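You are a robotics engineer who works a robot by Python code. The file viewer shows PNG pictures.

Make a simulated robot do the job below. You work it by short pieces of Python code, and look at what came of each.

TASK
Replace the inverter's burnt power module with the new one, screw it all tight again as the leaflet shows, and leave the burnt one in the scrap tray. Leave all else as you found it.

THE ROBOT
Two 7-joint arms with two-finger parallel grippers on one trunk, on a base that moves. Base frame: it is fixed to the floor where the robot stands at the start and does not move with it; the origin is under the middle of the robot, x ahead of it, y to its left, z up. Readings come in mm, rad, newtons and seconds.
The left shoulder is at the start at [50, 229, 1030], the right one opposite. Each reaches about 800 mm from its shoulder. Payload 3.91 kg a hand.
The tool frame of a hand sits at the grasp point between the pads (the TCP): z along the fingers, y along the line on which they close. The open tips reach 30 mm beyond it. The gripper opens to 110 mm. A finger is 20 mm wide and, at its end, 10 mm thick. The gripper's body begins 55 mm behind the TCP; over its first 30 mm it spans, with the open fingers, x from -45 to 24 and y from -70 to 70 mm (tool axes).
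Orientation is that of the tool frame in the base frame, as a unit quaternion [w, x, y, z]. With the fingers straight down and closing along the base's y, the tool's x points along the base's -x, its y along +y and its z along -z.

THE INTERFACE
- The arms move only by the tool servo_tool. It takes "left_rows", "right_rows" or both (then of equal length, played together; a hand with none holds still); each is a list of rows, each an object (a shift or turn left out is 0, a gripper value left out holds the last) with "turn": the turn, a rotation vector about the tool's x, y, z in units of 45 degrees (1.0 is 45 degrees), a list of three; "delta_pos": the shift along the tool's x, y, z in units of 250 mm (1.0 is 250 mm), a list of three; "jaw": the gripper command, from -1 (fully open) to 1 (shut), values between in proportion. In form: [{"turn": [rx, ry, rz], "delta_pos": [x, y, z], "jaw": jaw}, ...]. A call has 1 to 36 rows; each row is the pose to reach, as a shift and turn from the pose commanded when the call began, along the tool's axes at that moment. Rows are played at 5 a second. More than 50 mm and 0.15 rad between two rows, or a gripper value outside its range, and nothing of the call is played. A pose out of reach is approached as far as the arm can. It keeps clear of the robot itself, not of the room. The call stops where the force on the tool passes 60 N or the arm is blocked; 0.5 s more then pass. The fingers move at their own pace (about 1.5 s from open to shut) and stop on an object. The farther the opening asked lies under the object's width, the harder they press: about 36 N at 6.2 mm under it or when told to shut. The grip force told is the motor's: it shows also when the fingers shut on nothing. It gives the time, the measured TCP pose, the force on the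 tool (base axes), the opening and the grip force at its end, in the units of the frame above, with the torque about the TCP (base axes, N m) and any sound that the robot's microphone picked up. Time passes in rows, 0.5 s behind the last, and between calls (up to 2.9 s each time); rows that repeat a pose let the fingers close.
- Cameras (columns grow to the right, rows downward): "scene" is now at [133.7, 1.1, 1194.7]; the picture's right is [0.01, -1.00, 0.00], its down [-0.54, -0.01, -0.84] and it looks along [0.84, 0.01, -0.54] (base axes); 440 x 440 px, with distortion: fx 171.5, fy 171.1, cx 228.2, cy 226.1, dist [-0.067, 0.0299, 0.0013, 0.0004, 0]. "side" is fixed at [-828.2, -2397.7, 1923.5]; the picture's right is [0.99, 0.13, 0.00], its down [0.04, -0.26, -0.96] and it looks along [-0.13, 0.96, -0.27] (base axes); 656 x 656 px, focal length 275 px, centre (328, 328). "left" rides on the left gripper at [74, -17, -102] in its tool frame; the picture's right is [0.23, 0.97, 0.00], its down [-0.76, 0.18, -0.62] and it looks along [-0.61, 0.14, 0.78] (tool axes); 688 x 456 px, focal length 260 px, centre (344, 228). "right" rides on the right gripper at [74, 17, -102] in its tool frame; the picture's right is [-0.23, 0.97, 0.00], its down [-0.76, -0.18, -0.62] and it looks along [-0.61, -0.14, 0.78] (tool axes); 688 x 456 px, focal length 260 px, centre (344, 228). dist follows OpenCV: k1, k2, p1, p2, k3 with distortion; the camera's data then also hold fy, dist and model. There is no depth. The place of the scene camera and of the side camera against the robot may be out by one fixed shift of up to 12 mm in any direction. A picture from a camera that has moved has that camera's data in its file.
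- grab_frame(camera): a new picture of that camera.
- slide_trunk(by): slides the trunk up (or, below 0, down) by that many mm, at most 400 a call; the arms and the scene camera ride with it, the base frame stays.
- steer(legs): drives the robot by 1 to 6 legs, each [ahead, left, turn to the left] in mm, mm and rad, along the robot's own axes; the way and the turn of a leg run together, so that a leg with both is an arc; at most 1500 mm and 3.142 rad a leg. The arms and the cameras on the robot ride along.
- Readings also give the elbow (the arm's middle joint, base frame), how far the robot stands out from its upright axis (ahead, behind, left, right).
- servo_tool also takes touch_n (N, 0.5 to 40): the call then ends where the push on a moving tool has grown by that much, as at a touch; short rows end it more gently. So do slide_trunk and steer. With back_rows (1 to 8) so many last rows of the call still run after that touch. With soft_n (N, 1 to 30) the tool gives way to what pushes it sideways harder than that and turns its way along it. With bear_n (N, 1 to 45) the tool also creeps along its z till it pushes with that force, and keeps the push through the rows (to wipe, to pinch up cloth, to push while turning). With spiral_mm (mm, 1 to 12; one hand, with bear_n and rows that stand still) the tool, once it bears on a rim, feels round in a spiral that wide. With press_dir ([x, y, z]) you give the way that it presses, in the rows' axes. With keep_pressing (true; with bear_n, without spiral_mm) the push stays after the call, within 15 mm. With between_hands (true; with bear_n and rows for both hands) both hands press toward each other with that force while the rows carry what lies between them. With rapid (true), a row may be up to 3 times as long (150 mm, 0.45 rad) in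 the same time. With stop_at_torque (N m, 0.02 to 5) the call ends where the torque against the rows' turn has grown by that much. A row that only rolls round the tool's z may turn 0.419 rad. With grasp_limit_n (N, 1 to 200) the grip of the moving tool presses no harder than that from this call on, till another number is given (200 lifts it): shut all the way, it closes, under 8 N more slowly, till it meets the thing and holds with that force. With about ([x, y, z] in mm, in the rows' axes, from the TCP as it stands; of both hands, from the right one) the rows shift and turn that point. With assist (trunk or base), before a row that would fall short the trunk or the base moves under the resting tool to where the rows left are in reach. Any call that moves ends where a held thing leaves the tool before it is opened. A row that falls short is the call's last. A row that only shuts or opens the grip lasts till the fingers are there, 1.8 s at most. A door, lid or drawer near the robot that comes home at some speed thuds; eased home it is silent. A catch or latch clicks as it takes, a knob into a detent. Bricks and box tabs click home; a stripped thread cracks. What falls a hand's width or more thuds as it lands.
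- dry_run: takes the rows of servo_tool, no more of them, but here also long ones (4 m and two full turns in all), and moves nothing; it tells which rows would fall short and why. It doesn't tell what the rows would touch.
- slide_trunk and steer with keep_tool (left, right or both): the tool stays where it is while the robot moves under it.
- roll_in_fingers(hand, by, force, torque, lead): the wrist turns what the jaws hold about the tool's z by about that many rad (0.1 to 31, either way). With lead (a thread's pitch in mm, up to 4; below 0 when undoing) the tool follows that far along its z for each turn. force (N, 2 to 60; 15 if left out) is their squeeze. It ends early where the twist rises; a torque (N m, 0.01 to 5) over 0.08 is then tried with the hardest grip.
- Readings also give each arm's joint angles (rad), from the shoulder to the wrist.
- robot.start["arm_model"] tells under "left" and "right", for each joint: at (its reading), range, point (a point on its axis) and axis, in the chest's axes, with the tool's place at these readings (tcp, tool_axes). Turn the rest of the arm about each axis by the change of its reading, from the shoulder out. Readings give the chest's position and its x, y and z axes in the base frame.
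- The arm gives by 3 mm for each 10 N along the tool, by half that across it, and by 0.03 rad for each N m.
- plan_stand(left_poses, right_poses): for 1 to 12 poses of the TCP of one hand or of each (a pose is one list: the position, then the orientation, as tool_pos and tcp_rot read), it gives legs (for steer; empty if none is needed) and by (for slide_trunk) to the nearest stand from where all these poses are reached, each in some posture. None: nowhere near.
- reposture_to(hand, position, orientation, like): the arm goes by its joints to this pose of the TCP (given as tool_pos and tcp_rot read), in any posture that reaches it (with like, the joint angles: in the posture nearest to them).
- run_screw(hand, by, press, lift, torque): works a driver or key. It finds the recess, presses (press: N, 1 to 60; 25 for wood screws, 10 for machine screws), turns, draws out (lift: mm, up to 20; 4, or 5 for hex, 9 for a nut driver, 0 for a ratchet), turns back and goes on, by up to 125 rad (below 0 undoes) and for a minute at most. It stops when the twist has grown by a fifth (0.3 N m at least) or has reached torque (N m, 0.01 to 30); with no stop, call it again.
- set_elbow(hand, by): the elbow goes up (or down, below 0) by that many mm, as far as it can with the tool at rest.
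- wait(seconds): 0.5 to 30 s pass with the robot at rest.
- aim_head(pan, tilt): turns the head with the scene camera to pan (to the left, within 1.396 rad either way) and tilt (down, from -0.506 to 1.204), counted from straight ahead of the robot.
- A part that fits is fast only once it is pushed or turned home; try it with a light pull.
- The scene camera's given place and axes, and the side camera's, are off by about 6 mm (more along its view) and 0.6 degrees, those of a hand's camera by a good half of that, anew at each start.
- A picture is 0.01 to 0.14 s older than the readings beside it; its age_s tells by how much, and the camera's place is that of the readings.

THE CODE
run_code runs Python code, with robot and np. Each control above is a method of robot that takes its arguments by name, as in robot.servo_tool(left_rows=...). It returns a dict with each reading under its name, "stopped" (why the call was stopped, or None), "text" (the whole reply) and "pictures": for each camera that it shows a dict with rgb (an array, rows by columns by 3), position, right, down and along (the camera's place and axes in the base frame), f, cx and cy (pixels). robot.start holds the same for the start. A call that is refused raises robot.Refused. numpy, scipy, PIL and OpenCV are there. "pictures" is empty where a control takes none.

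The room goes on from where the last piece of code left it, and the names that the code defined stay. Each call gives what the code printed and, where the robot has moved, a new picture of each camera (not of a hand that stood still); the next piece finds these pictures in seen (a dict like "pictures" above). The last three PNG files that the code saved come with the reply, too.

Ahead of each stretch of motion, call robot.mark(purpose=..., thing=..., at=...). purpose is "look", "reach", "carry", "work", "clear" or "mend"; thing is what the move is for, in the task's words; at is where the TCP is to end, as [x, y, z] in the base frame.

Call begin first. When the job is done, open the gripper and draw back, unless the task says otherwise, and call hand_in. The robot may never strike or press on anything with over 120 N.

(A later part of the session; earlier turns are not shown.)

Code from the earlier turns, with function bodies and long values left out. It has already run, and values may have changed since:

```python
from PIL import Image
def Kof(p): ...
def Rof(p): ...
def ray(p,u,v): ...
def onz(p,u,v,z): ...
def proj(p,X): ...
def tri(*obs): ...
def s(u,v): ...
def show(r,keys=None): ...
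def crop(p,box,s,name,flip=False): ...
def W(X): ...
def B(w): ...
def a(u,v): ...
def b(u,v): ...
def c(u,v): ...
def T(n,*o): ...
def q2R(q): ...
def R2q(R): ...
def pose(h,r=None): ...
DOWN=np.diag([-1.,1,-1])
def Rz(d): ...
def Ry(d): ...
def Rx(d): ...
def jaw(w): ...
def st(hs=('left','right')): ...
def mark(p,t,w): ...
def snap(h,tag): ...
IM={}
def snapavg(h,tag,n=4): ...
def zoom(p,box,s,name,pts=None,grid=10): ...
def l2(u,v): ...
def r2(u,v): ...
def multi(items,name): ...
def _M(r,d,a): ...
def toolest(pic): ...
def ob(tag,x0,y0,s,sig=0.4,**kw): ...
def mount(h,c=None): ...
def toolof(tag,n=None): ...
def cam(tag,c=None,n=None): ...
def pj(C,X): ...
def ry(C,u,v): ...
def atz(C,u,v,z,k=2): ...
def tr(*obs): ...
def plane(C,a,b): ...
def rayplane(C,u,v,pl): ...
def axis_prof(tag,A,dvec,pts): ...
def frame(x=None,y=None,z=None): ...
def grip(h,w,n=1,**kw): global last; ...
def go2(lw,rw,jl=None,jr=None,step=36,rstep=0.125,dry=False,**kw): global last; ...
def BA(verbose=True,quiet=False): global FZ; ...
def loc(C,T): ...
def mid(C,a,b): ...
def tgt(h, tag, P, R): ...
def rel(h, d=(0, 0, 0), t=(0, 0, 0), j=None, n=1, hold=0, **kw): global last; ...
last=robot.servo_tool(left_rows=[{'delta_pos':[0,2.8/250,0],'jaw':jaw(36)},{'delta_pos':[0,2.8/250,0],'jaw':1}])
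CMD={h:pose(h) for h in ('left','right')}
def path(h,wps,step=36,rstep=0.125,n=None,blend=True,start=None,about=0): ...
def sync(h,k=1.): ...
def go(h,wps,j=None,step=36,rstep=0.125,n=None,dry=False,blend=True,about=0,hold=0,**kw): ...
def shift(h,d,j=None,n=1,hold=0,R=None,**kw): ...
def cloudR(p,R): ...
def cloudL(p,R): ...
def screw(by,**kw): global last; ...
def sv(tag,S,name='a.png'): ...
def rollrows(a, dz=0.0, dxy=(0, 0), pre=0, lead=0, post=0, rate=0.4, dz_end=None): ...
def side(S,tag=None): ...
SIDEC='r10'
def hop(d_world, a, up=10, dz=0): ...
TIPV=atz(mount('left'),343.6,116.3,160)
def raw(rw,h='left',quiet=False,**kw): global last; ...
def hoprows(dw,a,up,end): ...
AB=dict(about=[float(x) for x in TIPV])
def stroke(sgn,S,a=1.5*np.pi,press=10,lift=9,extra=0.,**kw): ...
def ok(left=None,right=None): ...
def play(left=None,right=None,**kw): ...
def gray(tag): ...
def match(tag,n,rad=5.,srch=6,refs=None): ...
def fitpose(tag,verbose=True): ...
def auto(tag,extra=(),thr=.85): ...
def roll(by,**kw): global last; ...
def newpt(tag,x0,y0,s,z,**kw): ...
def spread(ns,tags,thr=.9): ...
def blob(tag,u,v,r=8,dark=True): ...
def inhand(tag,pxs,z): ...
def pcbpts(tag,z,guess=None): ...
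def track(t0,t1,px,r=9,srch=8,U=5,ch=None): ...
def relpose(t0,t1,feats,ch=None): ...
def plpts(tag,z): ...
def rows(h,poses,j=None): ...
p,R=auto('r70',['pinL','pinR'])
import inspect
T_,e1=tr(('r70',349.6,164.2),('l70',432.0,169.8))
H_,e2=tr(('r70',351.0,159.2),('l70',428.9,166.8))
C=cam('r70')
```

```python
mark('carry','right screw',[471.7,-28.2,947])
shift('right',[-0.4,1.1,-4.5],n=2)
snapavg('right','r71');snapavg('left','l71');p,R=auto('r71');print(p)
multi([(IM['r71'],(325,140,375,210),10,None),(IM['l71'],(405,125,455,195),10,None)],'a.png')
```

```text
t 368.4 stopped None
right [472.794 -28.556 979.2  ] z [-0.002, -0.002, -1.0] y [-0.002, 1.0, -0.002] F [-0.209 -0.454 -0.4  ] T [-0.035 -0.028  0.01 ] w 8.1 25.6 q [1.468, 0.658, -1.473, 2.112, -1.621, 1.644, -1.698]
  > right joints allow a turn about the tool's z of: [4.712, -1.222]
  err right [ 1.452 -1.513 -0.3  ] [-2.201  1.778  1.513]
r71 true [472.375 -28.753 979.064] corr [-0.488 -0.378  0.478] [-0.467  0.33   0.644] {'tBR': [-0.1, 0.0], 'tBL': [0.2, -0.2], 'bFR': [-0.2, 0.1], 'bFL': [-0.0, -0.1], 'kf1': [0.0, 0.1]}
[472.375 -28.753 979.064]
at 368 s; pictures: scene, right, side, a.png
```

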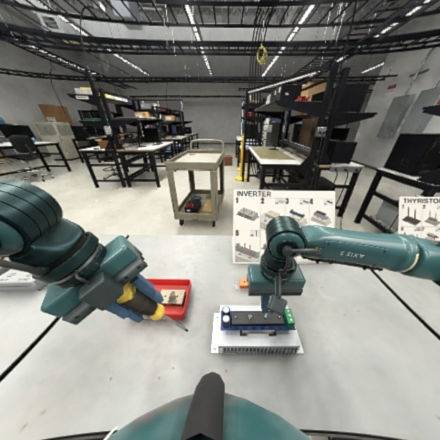

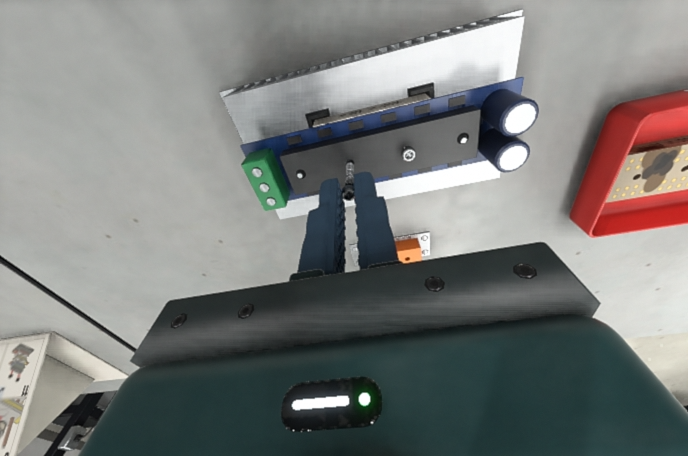

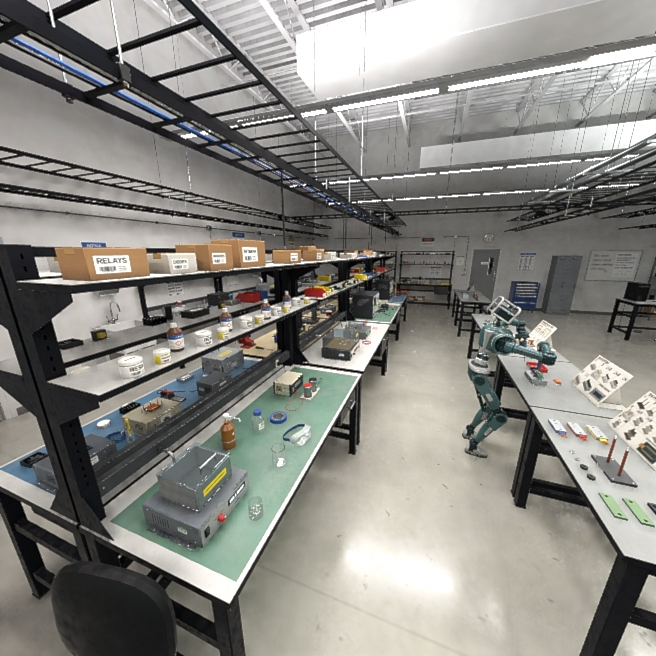

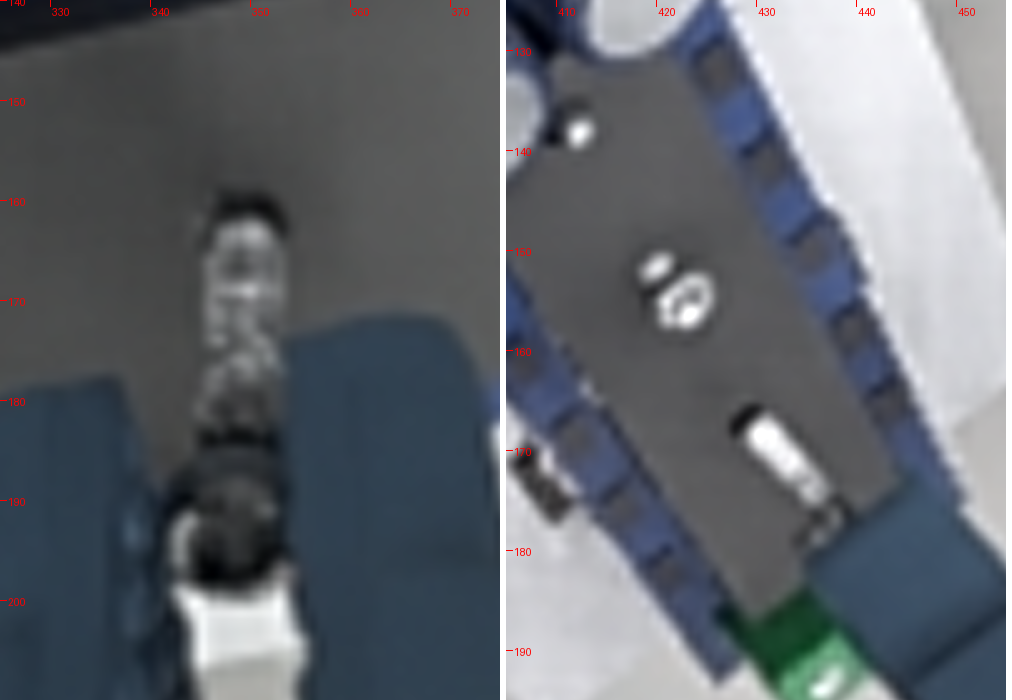

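```python
c0=CMD['right'][0].copy()
pp=[(c0+np.array([-0.3*max(0,(d-6)/30),0.7*max(0,(d-6)/30),-d]),DOWN) for d in (2,4.5,8,12,16,20,24,27,30,32,34,36)]
play(right=pp,touch_n=3)
snapavg('right','r72');snapavg('left','l72');p,R=auto('r72');print(p)
multi([(IM['r72'],(325,150,375,220),10,None),(IM['l72'],(405,125,455,195),10,None)],'a.png')
```

```text
t 371.3 stopped stopped in row 12 (right hand): the force on the tool changed by as much as was asked; the commanded pose now lies on the row's line, as far along as the tool got
right [472.395 -28.131 946.2  ] z [-0.002, -0.002, -1.0] y [-0.002, 1.0, -0.002] F [ 1.111 -0.886  0.1  ] T [-0.002  0.01   0.03 ] w 8.1 25.5 q [1.407, 0.656, -1.522, 2.105, -1.707, 1.595, -1.703]
  > right joints allow a turn about the tool's z of: [4.712, -1.222]
  > stopped in row 12 (right hand): the force on the tool changed by as much as was asked; the commanded pose now lies on the row's line, as far along as the tool got
  err right [ 1.354 -1.788  2.7  ] [-2.201  1.778  1.513]
r72 true [471.702 -28.029 945.893] corr [-0.322  0.096 -0.125] [0.444 0.127 0.513] {'tFL': [-0.1, -0.5], 'tBR': [0.2, -0.1], 'bFR': [-0.0, -0.0], 'bFL': [0.2, 0.2], 'kf1': [-0.2, 0.3]}
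[471.702 -28.029 945.893]
at 371 s; pictures: scene, right, side, a.png
```

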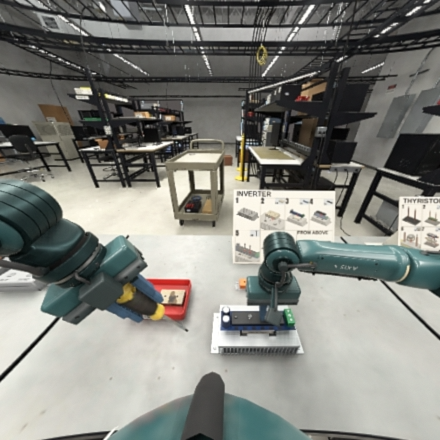

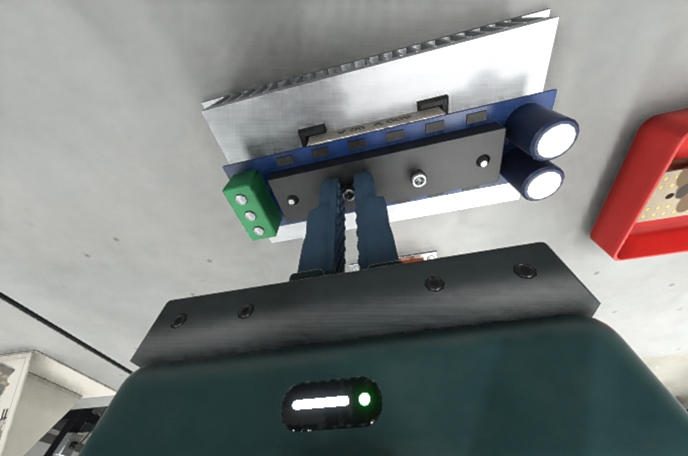

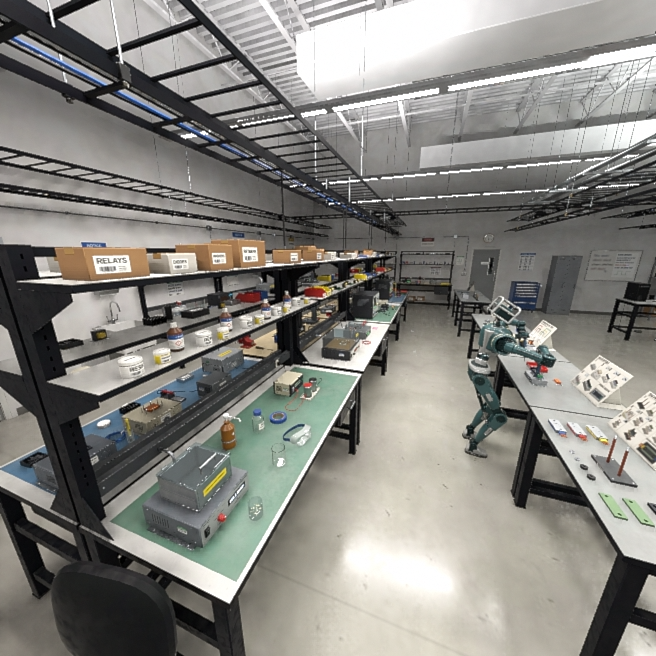

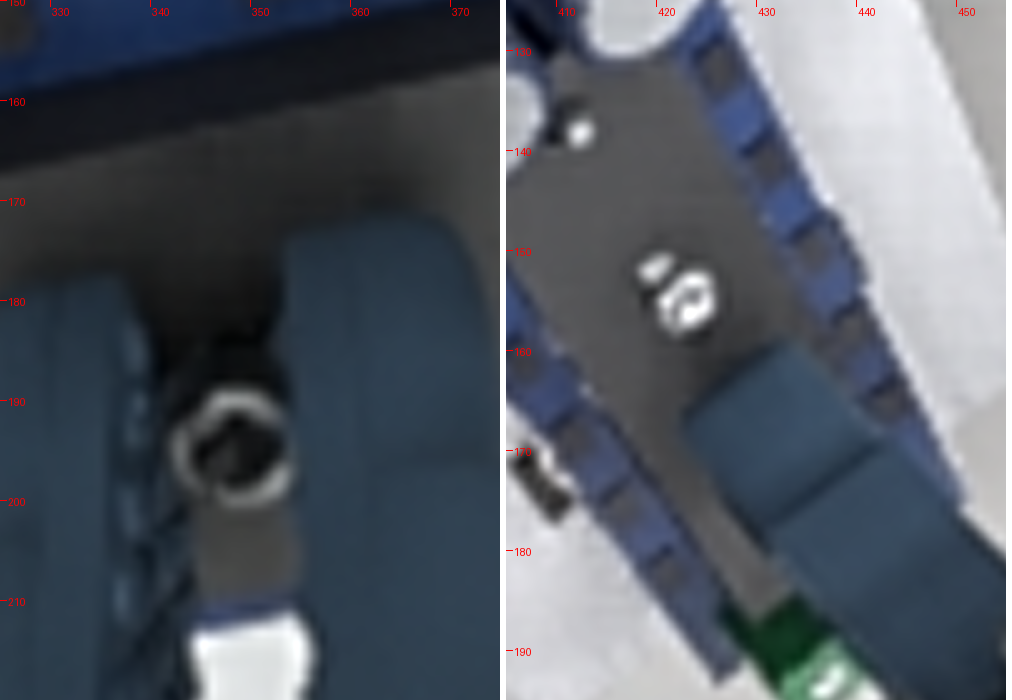

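```python
mark('work','right screw',[471.7,-28.1,945.4])
raw([{'delta_pos':[0,0,0]}]*2+rollrows(4.4,rate=0.3),h='right',bear_n=4,stop_at_torque=0.15,about=[0.0,0.3,40])
snapavg('right','r73');snapavg('left','l73')
z0=pose('right')[0][2]
raw([{'delta_pos':[0,0,-d/250]} for d in (1,2,3,4)],h='right',touch_n=7)
print('rise',pose('right')[0][2]-z0)
snapavg('right','r74');snapavg('left','l74')
multi([(IM['r73'],(325,165,375,220),8,None),(IM['r74'],(325,165,375,220),8,None),(IM['l74'],(405,135,455,190),8,None)],'a.png')
```

```text
t 375.4 stopped None
right [472.128 -25.938 945.2  ] z [-0.005, -0.009, -1.0] y [-0.95, -0.311, 0.007] F [-2.001 -4.011  2.8  ] T [ 0.016 -0.027  0.1  ] w 7.9 26.1 q [1.143, 0.607, -1.237, 2.1, -1.833, 1.817, 2.651]
  > right joints allow a turn about the tool's z of: [0.349, -5.585]
t 377.1 stopped stopped in row 4 (right hand): the force on the tool changed by as much as was asked; the commanded pose now lies on the row's line, as far along as the tool got
right [472.128 -25.938 945.2  ] z [-0.006, -0.006, -1.0] y [-0.951, -0.31, 0.007] F [ 0.322 -0.544 -0.4  ] T [ 0.002 -0.01  -0.02 ] w 7.9 25.6 q [1.189, 0.623, -1.29, 2.101, -1.812, 1.773, 2.663]
  > right joints allow a turn about the tool's z of: [0.349, -5.585]
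  > stopped in row 4 (right hand): the force on the tool changed by as much as was asked; the commanded pose now lies on the row's line, as far along as the tool got
rise 0.0
at 377 s; pictures: scene, right, side, a.png
```

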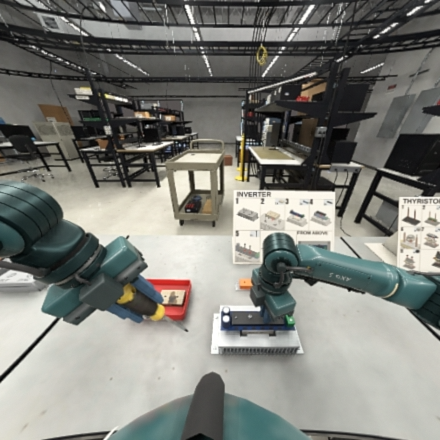

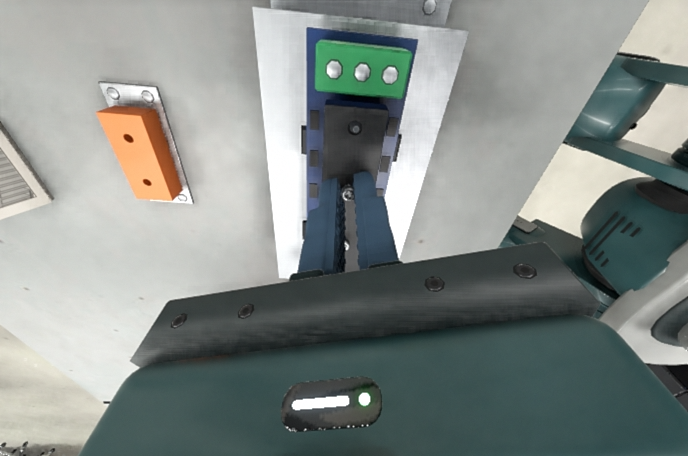

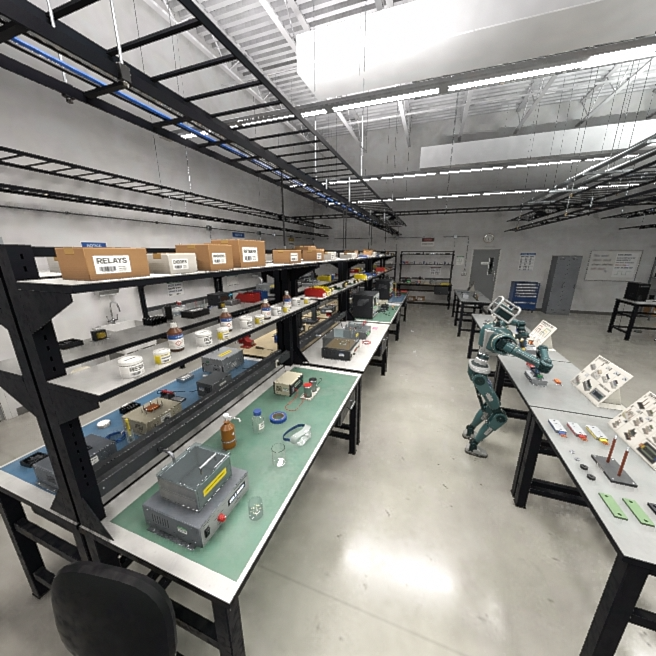

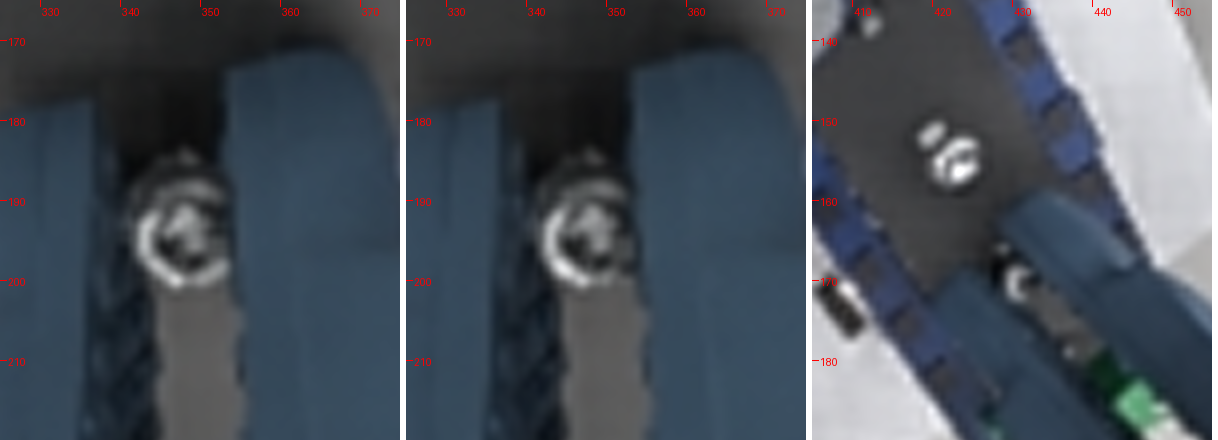

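```python
for t,pic in IM.items():
    if pic.get('hand')=='left' and 'rd' in pic:
        rd=pic['rd']; P,Rr=pic['tool']
        print(t,rd['time'],P.round(1),'tip',(P+Rr@TIPV).round(1),'z',Rr[:,2].round(3),'yaw',round(np.degrees(np.arctan2(-Rr[0,1],Rr[1,1])),1),rd['left_joint angles'])
print(AB,TIPV,SIDEC)
print(IM['r10']['tool'],IM['r10']['rd']['right_joint angles'])
print(last['text'])
```

```text
l3 11.2 [ 501.3  223.9 1182.7] tip [ 500.2  224.1 1020.7] z [ 0.002  0.    -1.   ] yaw -0.1 [1.861, 0.665, -1.283, 1.841, -1.204, 1.943, -1.861]
l7 19.9 [ 490.1  -22.1 1127.2] tip [ 488.5 -136.4 1012.4] z [-0.001 -0.706 -0.708] yaw 0.0 [1.6, 0.37, -1.337, 1.876, -1.426, 1.011, -1.625]
l8 24.2 [ 491.3  -94.7 1069.6] tip [ 484.6 -204.5  950.6] z [-0.033 -0.679 -0.734] yaw -0.3 [1.557, 0.138, -1.47, 1.681, -1.513, 0.929, -1.628]
l9 25.2 [ 492.5  -93.1 1066.4] tip [ 485.8 -202.8  947.4] z [-0.033 -0.679 -0.734] yaw -0.3 [1.552, 0.145, -1.471, 1.689, -1.517, 0.925, -1.63]
l10 29.5 [ 471.2  -27.  1096.3] tip [469.5 -27.2 934.3] z [-0.002 -0.002 -1.   ] yaw -0.0 [1.881, -0.054, -1.548, 1.515, -1.26, 1.592, -1.564]
l11 30.3 [ 474.   -29.1 1085.6] tip [472.3 -29.3 923.6] z [-0.002 -0.002 -1.   ] yaw -0.1 [1.861, -0.054, -1.566, 1.522, -1.281, 1.571, -1.566]
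l12 87.4 [ 470.7  -26.9 1086. ] tip [471.8 -25.7 924. ] z [ 0.004 -0.001 -1.   ] yaw -100.5 [2.135, -0.084, -1.841, 1.541, -0.983, 1.312, 2.859]
l13 136.6 [ 470.8  -27.5 1085.2] tip [471.8 -25.3 923.2] z [ 0.     0.007 -1.   ] yaw -126.5 [1.922, -0.061, -1.63, 1.522, -1.216, 1.518, 2.498]
l14 139.7 [ 470.5  -28.1 1086.9] tip [469.4 -27.2 924.9] z [ 0.  0. -1.] yaw -36.5 [1.682, -0.07, -1.382, 1.531, -1.466, 1.754, -2.155]
l15 143.6 [ 470.6  -29.6 1080.8] tip [472.3 -27.  918.8] z [ 0.006  0.009 -1.   ] yaw -118.0 [1.897, -0.065, -1.618, 1.524, -1.244, 1.531, 2.658]
l16 164.7 [ 470.5  -29.  1081.5] tip [472.8 -28.2 919.5] z [ 0.008 -0.002 -1.   ] yaw -122.9 [1.881, -0.058, -1.607, 1.539, -1.265, 1.529, 2.583]
l17 165.6 [ 471.9  -30.  1081.6] tip [472.2 -28.9 919.6] z [-0.005  0.002 -1.   ] yaw -140.2 [1.857, -0.059, -1.585, 1.525, -1.279, 1.555, 2.279]
l18 169.7 [ 474.6   10.1 1084.8] tip [474.4  11.8 922.8] z [ 0.003  0.003 -1.   ] yaw -53.1 [1.724, 0.059, -1.426, 1.651, -1.408, 1.712, -2.45]
l19 170.3 [ 472.4    9.3 1081.3] tip [472.2  11.  919.3] z [ 0.003  0.003 -1.   ] yaw -53.1 [1.721, 0.056, -1.429, 1.656, -1.41, 1.709, -2.442]
l20 173.9 [ 472.7   12.3 1077.9] tip [471.3  12.5 915.9] z [-0.003  0.008 -1.   ] yaw 58.4 [1.789, 0.072, -1.517, 1.66, -1.342, 1.627, -0.522]
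l21 215.0 [ 399.   218.8 1089.5] tip [423.5 157.9 941.4] z [ 0.144 -0.38  -0.914] yaw -140.3 [1.782, 1.129, -1.41, 2.515, -1.318, 1.293, 2.091]
l22 216.6 [ 399.6  218.4 1089.3] tip [423.7 158.  940.9] z [ 0.141 -0.377 -0.915] yaw -140.6 [1.782, 1.127, -1.41, 2.512, -1.316, 1.295, 2.084]
l25 219.9 [ 399.6  218.3 1089.3] tip [423.7 157.9 940.9] z [ 0.141 -0.377 -0.915] yaw -140.6 [1.782, 1.127, -1.41, 2.512, -1.316, 1.295, 2.086]
l26 227.3 [ 399.6  218.3 1089.3] tip [423.7 157.9 940.9] z [ 0.141 -0.377 -0.915] yaw -140.6 [1.782, 1.127, -1.41, 2.512, -1.316, 1.295, 2.086]
l27 231.3 [ 399.6  218.3 1089.2] tip [423.7 157.9 940.8] z [ 0.141 -0.377 -0.915] yaw -140.6 [1.787, 1.126, -1.405, 2.508, -1.307, 1.299, 2.084]
l28 232.3 [ 399.7  218.4 1089.2] tip [423.8 158.1 940.8] z [ 0.141 -0.377 -0.915] yaw -140.6 [1.787, 1.126, -1.405, 2.508, -1.307, 1.299, 2.084]
l29 234.6 [ 399.5  218.3 1089.2] tip [423.6 158.  940.8] z [ 0.141 -0.377 -0.915] yaw -140.6 [1.787, 1.126, -1.405, 2.508, -1.306, 1.299, 2.084]
l33 263.4 [ 399.6  218.3 1089.3] tip [423.7 157.9 940.9] z [ 0.141 -0.377 -0.915] yaw -140.6 [1.784, 1.127, -1.408, 2.512, -1.312, 1.297, 2.084]
l35 266.6 [ 399.5  218.3 1089.2] tip [423.6 158.  940.8] z [ 0.141 -0.377 -0.915] yaw -140.6 [1.784, 1.127, -1.408, 2.512, -1.312, 1.297, 2.084]
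l38 278.5 [ 399.5  218.4 1089.2] tip [423.6 158.1 940.8] z [ 0.141 -0.377 -0.915] yaw -140.6 [1.787, 1.126, -1.405, 2.51, -1.307, 1.299, 2.084]
l42 286.3 [ 399.6  218.3 1089.2] tip [423.7 157.9 940.8] z [ 0.141 -0.377 -0.915] yaw -140.6 [1.784, 1.127, -1.408, 2.512, -1.312, 1.297, 2.084]
l44 293.7 [ 399.6  218.4 1089.3] tip [423.7 158.  940.9] z [ 0.141 -0.377 -0.915] yaw -140.6 [1.796, 1.124, -1.398, 2.505, -1.293, 1.306, 2.084]
l49 311.4 [ 399.7  218.3 1089.2] tip [423.8 158.  940.8] z [ 0.141 -0.377 -0.915] yaw -140.6 [1.798, 1.124, -1.396, 2.503, -1.29, 1.307, 2.084]
l52 318.6 [ 399.7  218.3 1089.3] tip [423.8 158.  940.9] z [ 0.141 -0.377 -0.915] yaw -140.6 [1.801, 1.122, -1.395, 2.501, -1.285, 1.309, 2.084]
l54 323.6 [ 399.6  218.3 1089.4] tip [423.7 157.9 941. ] z [ 0.141 -0.377 -0.915] yaw -140.6 [1.806, 1.122, -1.389, 2.498, -1.276, 1.314, 2.084]
l56 326.9 [ 399.5  218.3 1089.2] tip [423.6 158.  940.8] z [ 0.141 -0.377 -0.915] yaw -140.6 [1.806, 1.122, -1.389, 2.498, -1.276, 1.314, 2.084]
l57 330.8 [ 399.6  218.4 1089.3] tip [423.7 158.  940.9] z [ 0.141 -0.377 -0.915] yaw -140.6 [1.808, 1.121, -1.388, 2.498, -1.272, 1.314, 2.084]
l61 339.0 [ 399.4  218.3 1089.2] tip [423.5 158.  940.8] z [ 0.141 -0.377 -0.915] yaw -140.6 [1.805, 1.122, -1.391, 2.499, -1.279, 1.312, 2.084]
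l62 343.4 [ 399.6  218.3 1089.3] tip [423.7 157.9 940.9] z [ 0.141 -0.377 -0.915] yaw -140.6 [1.805, 1.122, -1.391, 2.499, -1.279, 1.311, 2.084]
l64 348.1 [ 399.7  218.3 1089.2] tip [423.8 158.  940.8] z [ 0.141 -0.377 -0.915] yaw -140.6 [1.803, 1.122, -1.393, 2.499, -1.281, 1.311, 2.084]
l65 348.9 [ 399.6  218.3 1089.3] tip [423.7 157.9 940.9] z [ 0.141 -0.377 -0.915] yaw -140.6 [1.803, 1.122, -1.393, 2.499, -1.281, 1.311, 2.084]
l66 352.2 [ 399.5  218.3 1089.2] tip [423.6 157.9 940.8] z [ 0.141 -0.377 -0.915] yaw -140.6 [1.803, 1.122, -1.393, 2.499, -1.281, 1.311, 2.084]
l68 362.9 [ 399.7  218.4 1089.2] tip [423.8 158.1 940.8] z [ 0.141 -0.377 -0.915] yaw -140.6 [1.803, 1.122, -1.393, 2.499, -1.281, 1.311, 2.084]
l70 367.7 [ 399.6  218.3 1089.3] tip [423.7 157.9 940.9] z [ 0.141 -0.377 -0.915] yaw -140.6 [1.805, 1.122, -1.391, 2.499, -1.281, 1.311, 2.084]
l71 368.4 [ 399.6  218.3 1089.3] tip [423.7 157.9 940.9] z [ 0.141 -0.377 -0.915] yaw -140.6 [1.803, 1.122, -1.391, 2.499, -1.281, 1.311, 2.084]
l72 371.3 [ 399.6  218.3 1089.2] tip [423.7 157.9 940.8] z [ 0.141 -0.377 -0.915] yaw -140.6 [1.803, 1.122, -1.391, 2.499, -1.281, 1.311, 2.084]
l73 375.4 [ 399.3  218.  1089.4] tip [423.4 157.7 941. ] z [ 0.141 -0.377 -0.915] yaw -140.6 [1.803, 1.122, -1.391, 2.499, -1.281, 1.311, 2.084]
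l74 377.1 [ 399.6  218.4 1089.3] tip [423.7 158.  940.9] z [ 0.141 -0.377 -0.915] yaw -140.6 [1.801, 1.124, -1.395, 2.501, -1.286, 1.309, 2.084]
{'about': [1.4216401075686491, 0.1716443174521416, 162.0]} [  1.422   0.172 162.   ] r10
(array([ 472.707, -140.787,  969.7  ]), array([[-0.006,  1.   , -0.002],
       [ 0.57 ,  0.005,  0.822],
       [ 0.822,  0.004, -0.57 ]])) [1.223, 1.403, -1.536, 2.011, -0.764, 0.916, -1.424]
time: 377.1
left_tool_pos: [638.9, 267.4, 1089.3]
left_tcp_rot: [0.205, 0.954, 0.218, -0.016]
left_wrist_force: [1.1, -0.3, -0.2]
left_torque: [0.05, -0.01, -0.02]
left_grip_width: 32.9
left_grip_force: 36.0
left_joint angles: [1.801, 1.124, -1.395, 2.501, -1.286, 1.309, 2.084]
left_elbow: [627.3, 642.1, 1213.6]
right_tool_pos: [658.4, 13.3, 945.2]
right_tcp_rot: [0.004, 0.743, -0.67, -0.001]
right_wrist_force: [0.2, -0.6, -0.4]
right_torque: [0.0, -0.01, -0.02]
right_grip_width: 7.9
right_grip_force: 25.6
right_joint angles: [1.189, 0.623, -1.29, 2.101, -1.812, 1.773, 2.663]
right_elbow: [533.6, -256.6, 1085.0]
right joints allow a turn about the tool's z of: [0.349, -5.585]
trunk travel left (down, up): [-395.0, 108.0]
robot x, y, heading: [325.8, 192.0, -0.216]
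stands out: [423.0, 295.0, 560.0, 459.0]
chest position: [327.7, 193.4, 1175.3]
chest axes: [[0.977, -0.2131, 0.0], [0.2131, 0.977, 0.0], [0.0, 0.0, 1.0]]
head pan, tilt: [0.01, 0.565]
stopped in row 4 (right hand): the force on the tool changed by as much as was asked; the commanded pose now lies on the row's line, as far along as the tool got
at 377 s; pictures: none, as the robot has not moved
```

```python
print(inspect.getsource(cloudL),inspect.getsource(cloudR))
from scipy.spatial import cKDTree
pr,Rr=CMD['right']
Psb=np.array([472,-140,968.]);Rsb=Rx(55)@Rz(-90)@DOWN
wr=[(pr+[0,0,32],Rr),(np.array([472,-75,985.]),Rx(20)@Rz(-175)@DOWN),(Psb,Rsb)]
ppr=path('right',wr,step=30,rstep=0.26,about=30)
print(len(ppr))
SL=np.array([471.75,11.6,922.3]);SR=np.array([471.72,-28.1,922.3])
Rl=Rz(-121)@DOWN
Pl=SL+[0,0,7]-Rl@TIPV
pl0,Rl0=CMD['left']
ppl=path('left',[(Pl+[-12,50,22],Rl),(Pl+[0,0,10],Rl),(Pl,Rl)],step=30,rstep=0.12,about=162)
print(len(ppl))
for P,Rm in ppl: print((P+Rm@TIPV).round(1))
for P,Rm in ppr: print(P.round(1),(P+Rm[:,2]*30).round(1))
```

```text
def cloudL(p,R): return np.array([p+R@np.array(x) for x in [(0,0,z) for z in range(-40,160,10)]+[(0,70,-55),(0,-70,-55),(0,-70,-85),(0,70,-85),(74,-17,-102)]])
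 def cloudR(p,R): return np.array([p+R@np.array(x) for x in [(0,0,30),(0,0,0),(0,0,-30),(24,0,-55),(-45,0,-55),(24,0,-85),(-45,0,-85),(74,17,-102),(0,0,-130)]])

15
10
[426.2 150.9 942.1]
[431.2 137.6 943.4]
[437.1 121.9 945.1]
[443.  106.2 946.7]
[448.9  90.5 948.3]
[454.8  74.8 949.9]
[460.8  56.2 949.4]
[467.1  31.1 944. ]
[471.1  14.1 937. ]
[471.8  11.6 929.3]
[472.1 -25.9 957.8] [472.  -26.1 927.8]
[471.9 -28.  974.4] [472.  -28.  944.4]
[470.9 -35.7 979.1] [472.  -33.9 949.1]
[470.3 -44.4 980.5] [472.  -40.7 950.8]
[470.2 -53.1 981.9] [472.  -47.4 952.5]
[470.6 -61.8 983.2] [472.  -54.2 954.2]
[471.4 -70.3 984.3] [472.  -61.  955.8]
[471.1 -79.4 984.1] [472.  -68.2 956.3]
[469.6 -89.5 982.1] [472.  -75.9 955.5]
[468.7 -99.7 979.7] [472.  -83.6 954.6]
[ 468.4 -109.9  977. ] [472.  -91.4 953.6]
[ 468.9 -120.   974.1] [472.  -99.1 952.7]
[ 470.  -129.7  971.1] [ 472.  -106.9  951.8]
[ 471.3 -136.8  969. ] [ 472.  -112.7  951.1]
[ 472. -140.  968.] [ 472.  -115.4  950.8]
at 377 s; pictures: none, as the robot has not moved
```

```python
mark('clear','right screw',Psb)
grip('right',18)
jr=[18,18,22,30,40,52]
play(right=ppr[:8],jr=jr,dry=True)
L=[CMD['left']]*8+ppl
play(left=L,right=ppr,jr=jr,dry=True)
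```

```text
t 377.6 stopped None
right [471.485 -26.281 945.7  ] z [-0.006, -0.006, -1.0] y [-0.951, -0.31, 0.007] F [-0.042  0.196 -0.3  ] T [-0.003 -0.031 -0.04 ] w 17.9 0.0 q [1.19, 0.618, -1.292, 2.096, -1.812, 1.773, 2.662]
  > right joints allow a turn about the tool's z of: [0.349, -5.585]
8 every row is in reach
18 every row is in reach
at 378 s; pictures: scene, right, side
```

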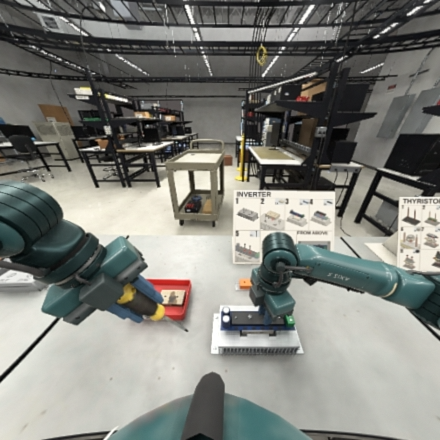

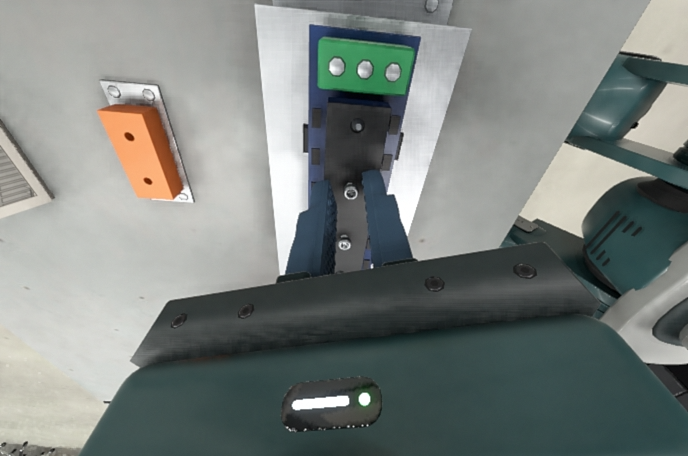

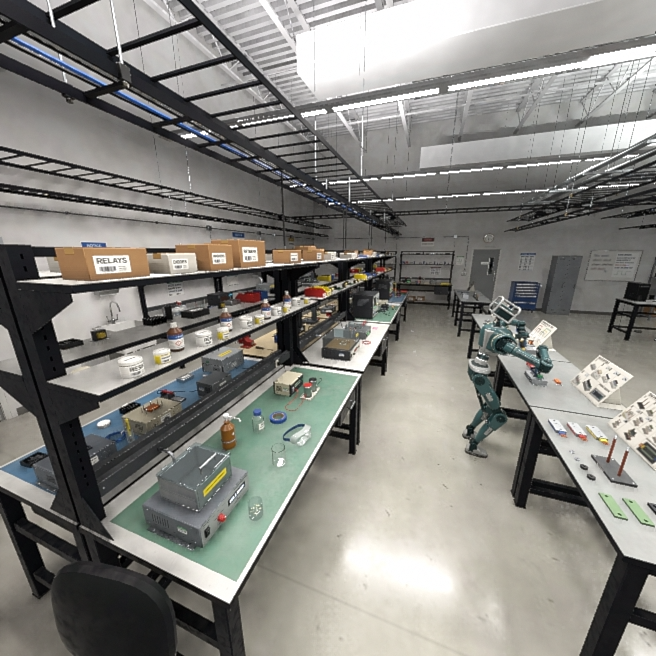

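```python
mark('carry','screwdriver to the left screw',Pl)
play(left=L,right=ppr,jr=jr,rapid=True)
snapavg('right','r75');snapavg('left','l75')
print(auto('r75')[0])
C=cam('r75'); c=pj(C,SL); x,y=int(c[0]),int(c[1])
multi([(IM['l75'],(320,95,370,145),10,[(343.6,116.3)]),(IM['r75'],(x-30,y-35,x+30,y+40),9,pj(C,[S+[0,0,z] for S in (SL,SR) for z in (0,5,10)]))],'a.png')
```

```text
t 381.8 stopped None
left [ 469.749    9.352 1091.1  ] z [-0.001, 0.002, -1.0] y [0.855, -0.518, -0.002] F [ 0.775  0.678 -0.9  ] T [-0.022  0.006  0.01 ] w 32.9 36.0 q [1.915, 0.066, -1.587, 1.646, -1.229, 1.555, 2.602]
right [ 471.031 -141.557  967.4  ] z [0.005, 0.823, -0.568] y [1.0, 0.001, 0.009] F [-0.567  1.208  0.6  ] T [-0.022  0.006  0.   ] w 51.8 0.0 q [0.747, 1.388, -1.009, 2.019, -0.853, 0.974, -1.354]
  > left joints allow a turn about the tool's z of: [5.585, -1.047]
  > right joints allow a turn about the tool's z of: [4.363, -1.745]
  err left [-1.122 -1.118 -0.2  ] [ 1.627  1.164 -3.233]
  err right [-0.969 -1.557 -0.6  ] [ 7.149 -9.142  0.739]
r75 true [ 471.007 -141.176  967.755] corr [0.546 0.434 0.52 ] [ 0.696 -0.239  0.043] {'tFL': [0.3, 0.0], 'tBL': [0.1, 0.2], 'bFR': [0.1, 0.4], 'qFL': [-0.3, -1.0], 'qFR': [-0.2, 0.2], 'sp4': [0.1, 0.1], 'kb1': [0.3, -0.4], 'kf1': [-0.3, -0.2]}
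[ 471.007 -141.176  967.755]
at 382 s; pictures: scene, right, left, side, a.png
```

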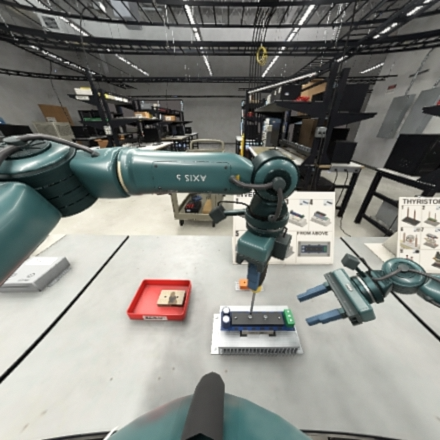

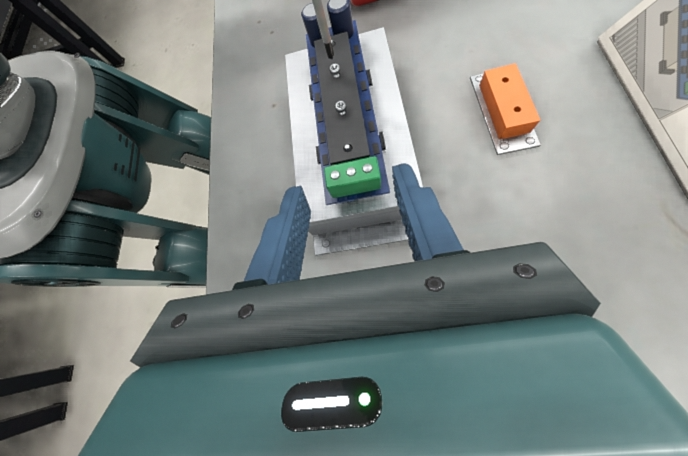

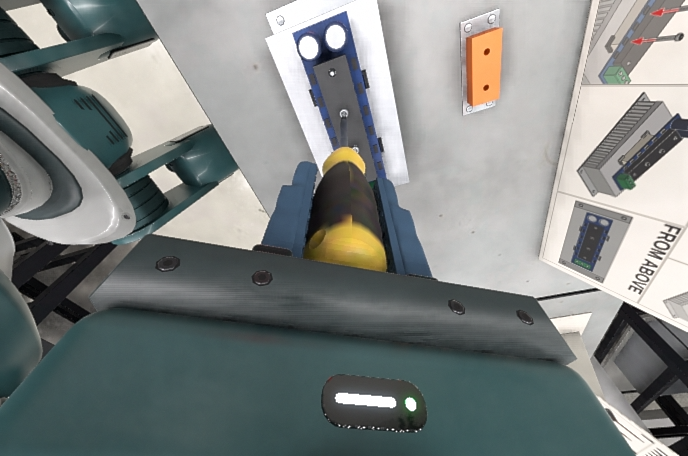

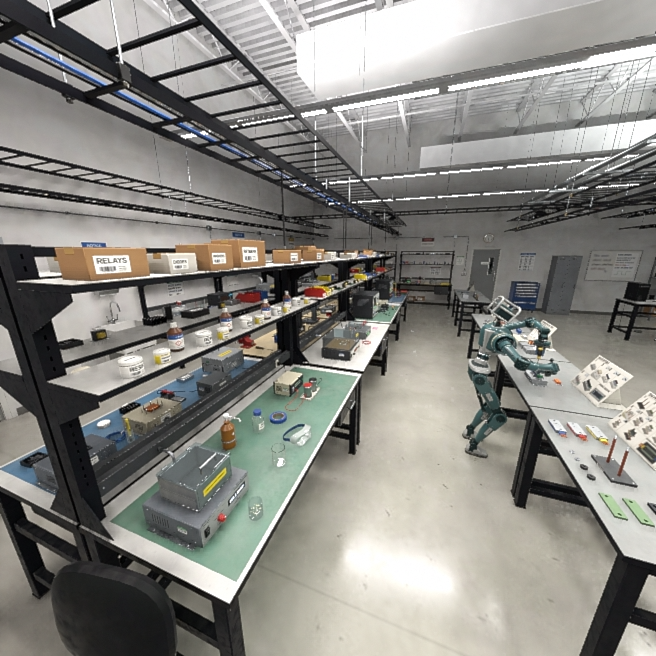

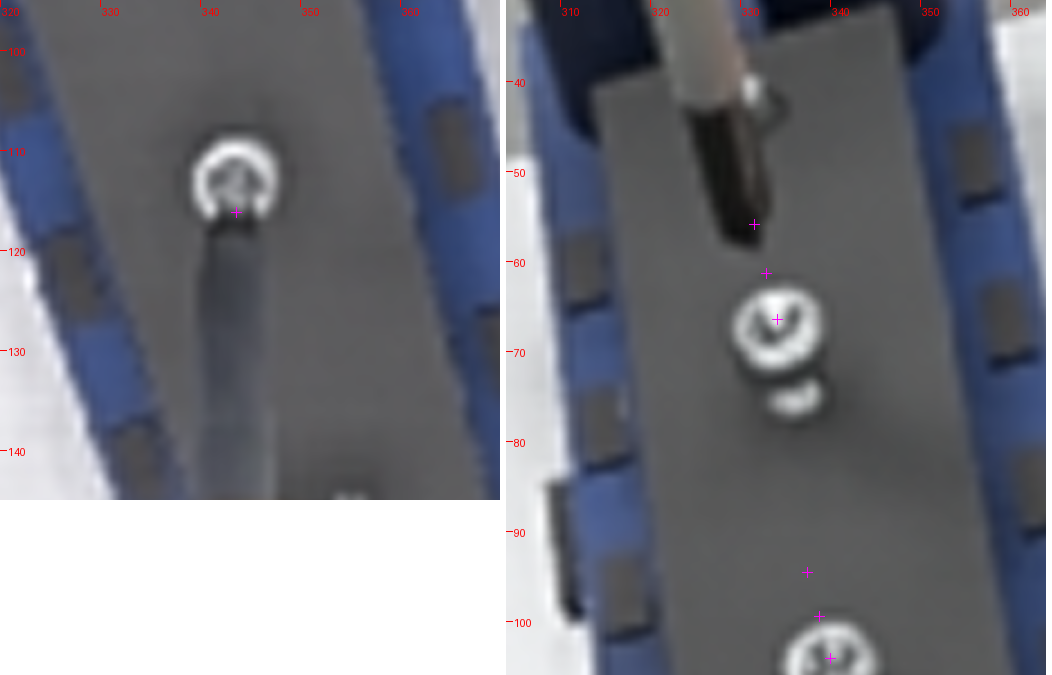

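```python
SIDEC='r75'
def offs(tag,u,v,zhead):
    P,Rm=IM[tag]['tool']; t,Rc=mount('left'); Ct=(t,Rc)
    zt=P[2]-zhead
    a=atz(Ct,u,v,zt); b=atz(Ct,343.6,116.3,160.)
    d=a-b; d[2]=0
    return Rm@d,a,b
print(offs('l75',343.6,113.0,922.3))
# side view
C=cam('r75'); print(atz(C,330.4,58.3,11.0,k=1), atz(C,334.1,66.4,11.6,k=1))
print(CMD['left'][0],pose('left')[0])
```

```text
(array([0.242, 0.673, 0.001]), array([  2.637,   0.121, 168.8  ]), array([  1.936,   0.262, 160.   ]))
[470.401  11.    931.04 ] [471.695  11.6   922.464]
[ 470.871   10.47  1091.3  ] [ 469.749    9.352 1091.1  ]
at 382 s; pictures: none, as the robot has not moved
```

```python
def sv(tag,S,name='a.png'):
    snapavg('left','l'+tag);snapavg('right','r'+tag); c=pj(cam(SIDEC),S); x,y=int(c[0]),int(c[1])
    multi([(IM['l'+tag],(320,95,370,145),10,[(343.6,116.3)]),(IM['r'+tag],(x-25,y-33,x+25,y+17),10,pj(cam(SIDEC),[S+[0,0,z] for z in (-4,0,5,10)]))],name)
mark('reach','left screw',Pl-[0,0,9])
shift('left',[1.1,0.9,-6.5],n=2)
sv('76',SL)
```

```text
t 382.5 stopped None
left [ 469.923    9.492 1085.1  ] z [-0.001, 0.002, -1.0] y [0.855, -0.518, -0.002] F [-0.251 -0.259 -1.5  ] T [ 0.031 -0.003 -0.02 ] w 32.9 36.1 q [1.904, 0.068, -1.597, 1.656, -1.239, 1.543, 2.608]
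  > left joints allow a turn about the tool's z of: [5.585, -1.047]
  err left [-2.047 -1.878  0.3  ] [ 1.627  1.164 -3.233]
at 382 s; pictures: scene, left, side, a.png
```

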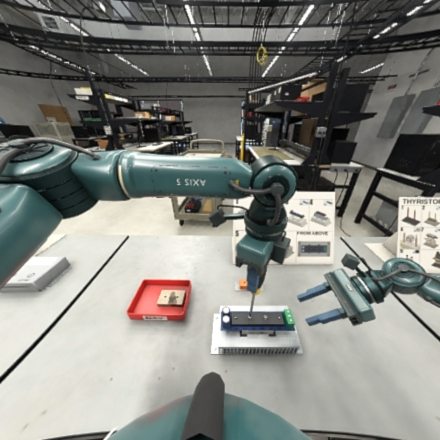

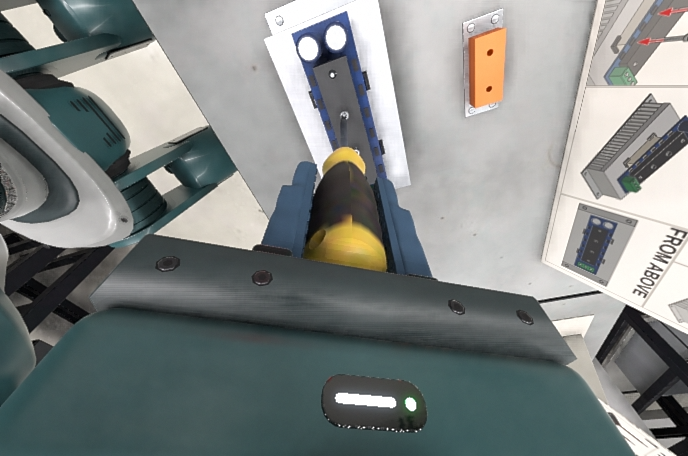

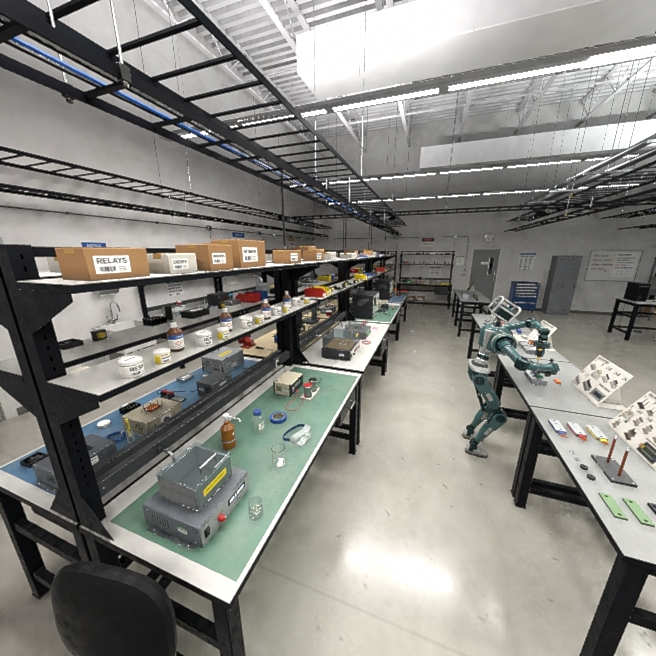

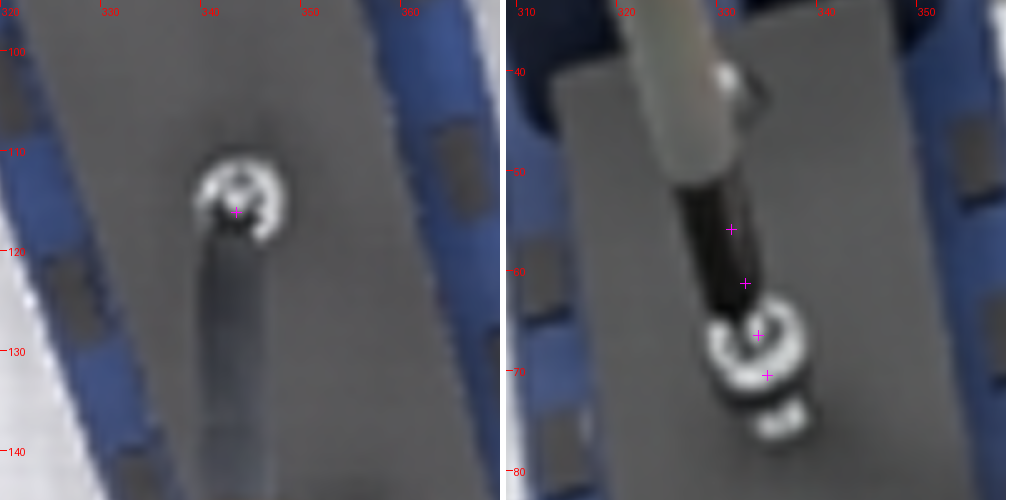

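```python
print(offs('l76',344.2,115.2,922.3)[0], atz(cam('r75'),331.7,65.0,11.2,k=1))
shift('left',[1.3,0.2,-2.0],n=1)
sv('77',SL)
```

```text
[ 0.644  0.064 -0.001] [470.058  11.2   924.669]
t 382.9 stopped None
left [ 472.198   12.232 1082.9  ] z [-0.004, 0.002, -1.0] y [0.855, -0.518, -0.004] F [ 0.824 -0.027  0.8  ] T [-0.057  0.029 -0.01 ] w 32.9 35.8 q [1.899, 0.072, -1.6, 1.656, -1.243, 1.539, 2.602]
  > left joints allow a turn about the tool's z of: [5.585, -1.047]
  err left [-1.073  0.662  0.1  ] [ 2.09   3.955 -3.233]
at 383 s; pictures: scene, side, a.png
```

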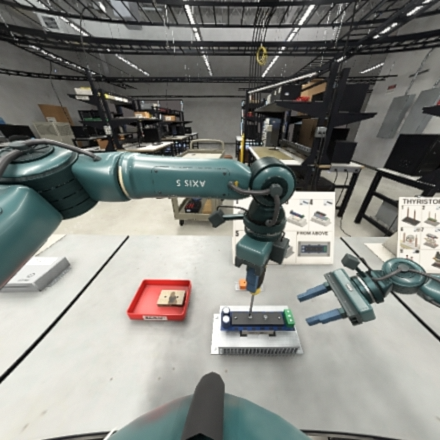

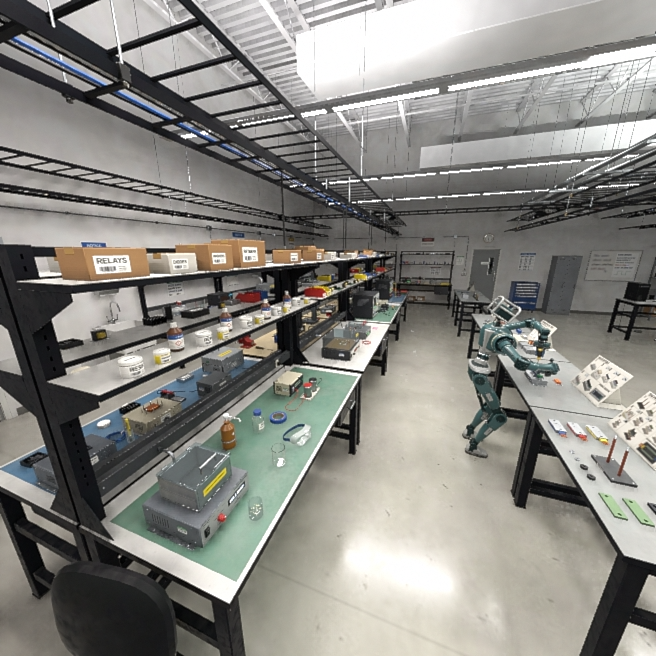

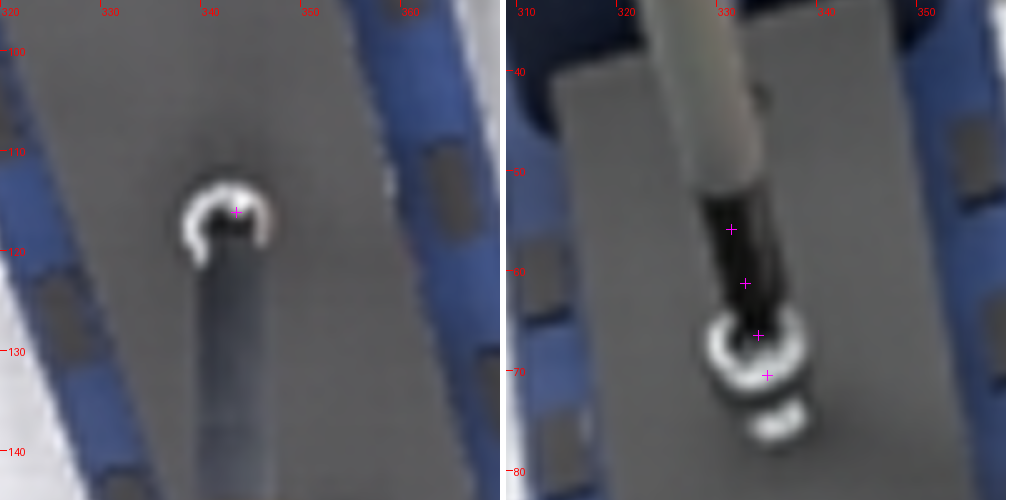

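```python
d=offs('l77',342.7,117.5,922.3)[0];print(d)
mark('work','left screw',Pl-[0,0,9])
dt=CMD['left'][1].T@np.array([-1.1,-0.7,0])
rw=[{'delta_pos':[float(dt[0]/250),float(dt[1]/250),0]}]*2
for r in rollrows(1.5*np.pi): rw.append({'delta_pos':rw[0]['delta_pos'],'turn':r['turn']})
STR=[]
raw(rw,quiet=True,bear_n=10,stop_at_torque=0.3,**AB); side(SL)
sv('78',SL)
```

```text
[-1.22  -0.953  0.003]
t 386.6 None tip [471.089  11.791 919.004] F [ 0.203 -0.468  9.3  ] Tz 0.02 w 32.9 q7 -2.058 []
at 387 s; pictures: scene, left, side, a.png
```

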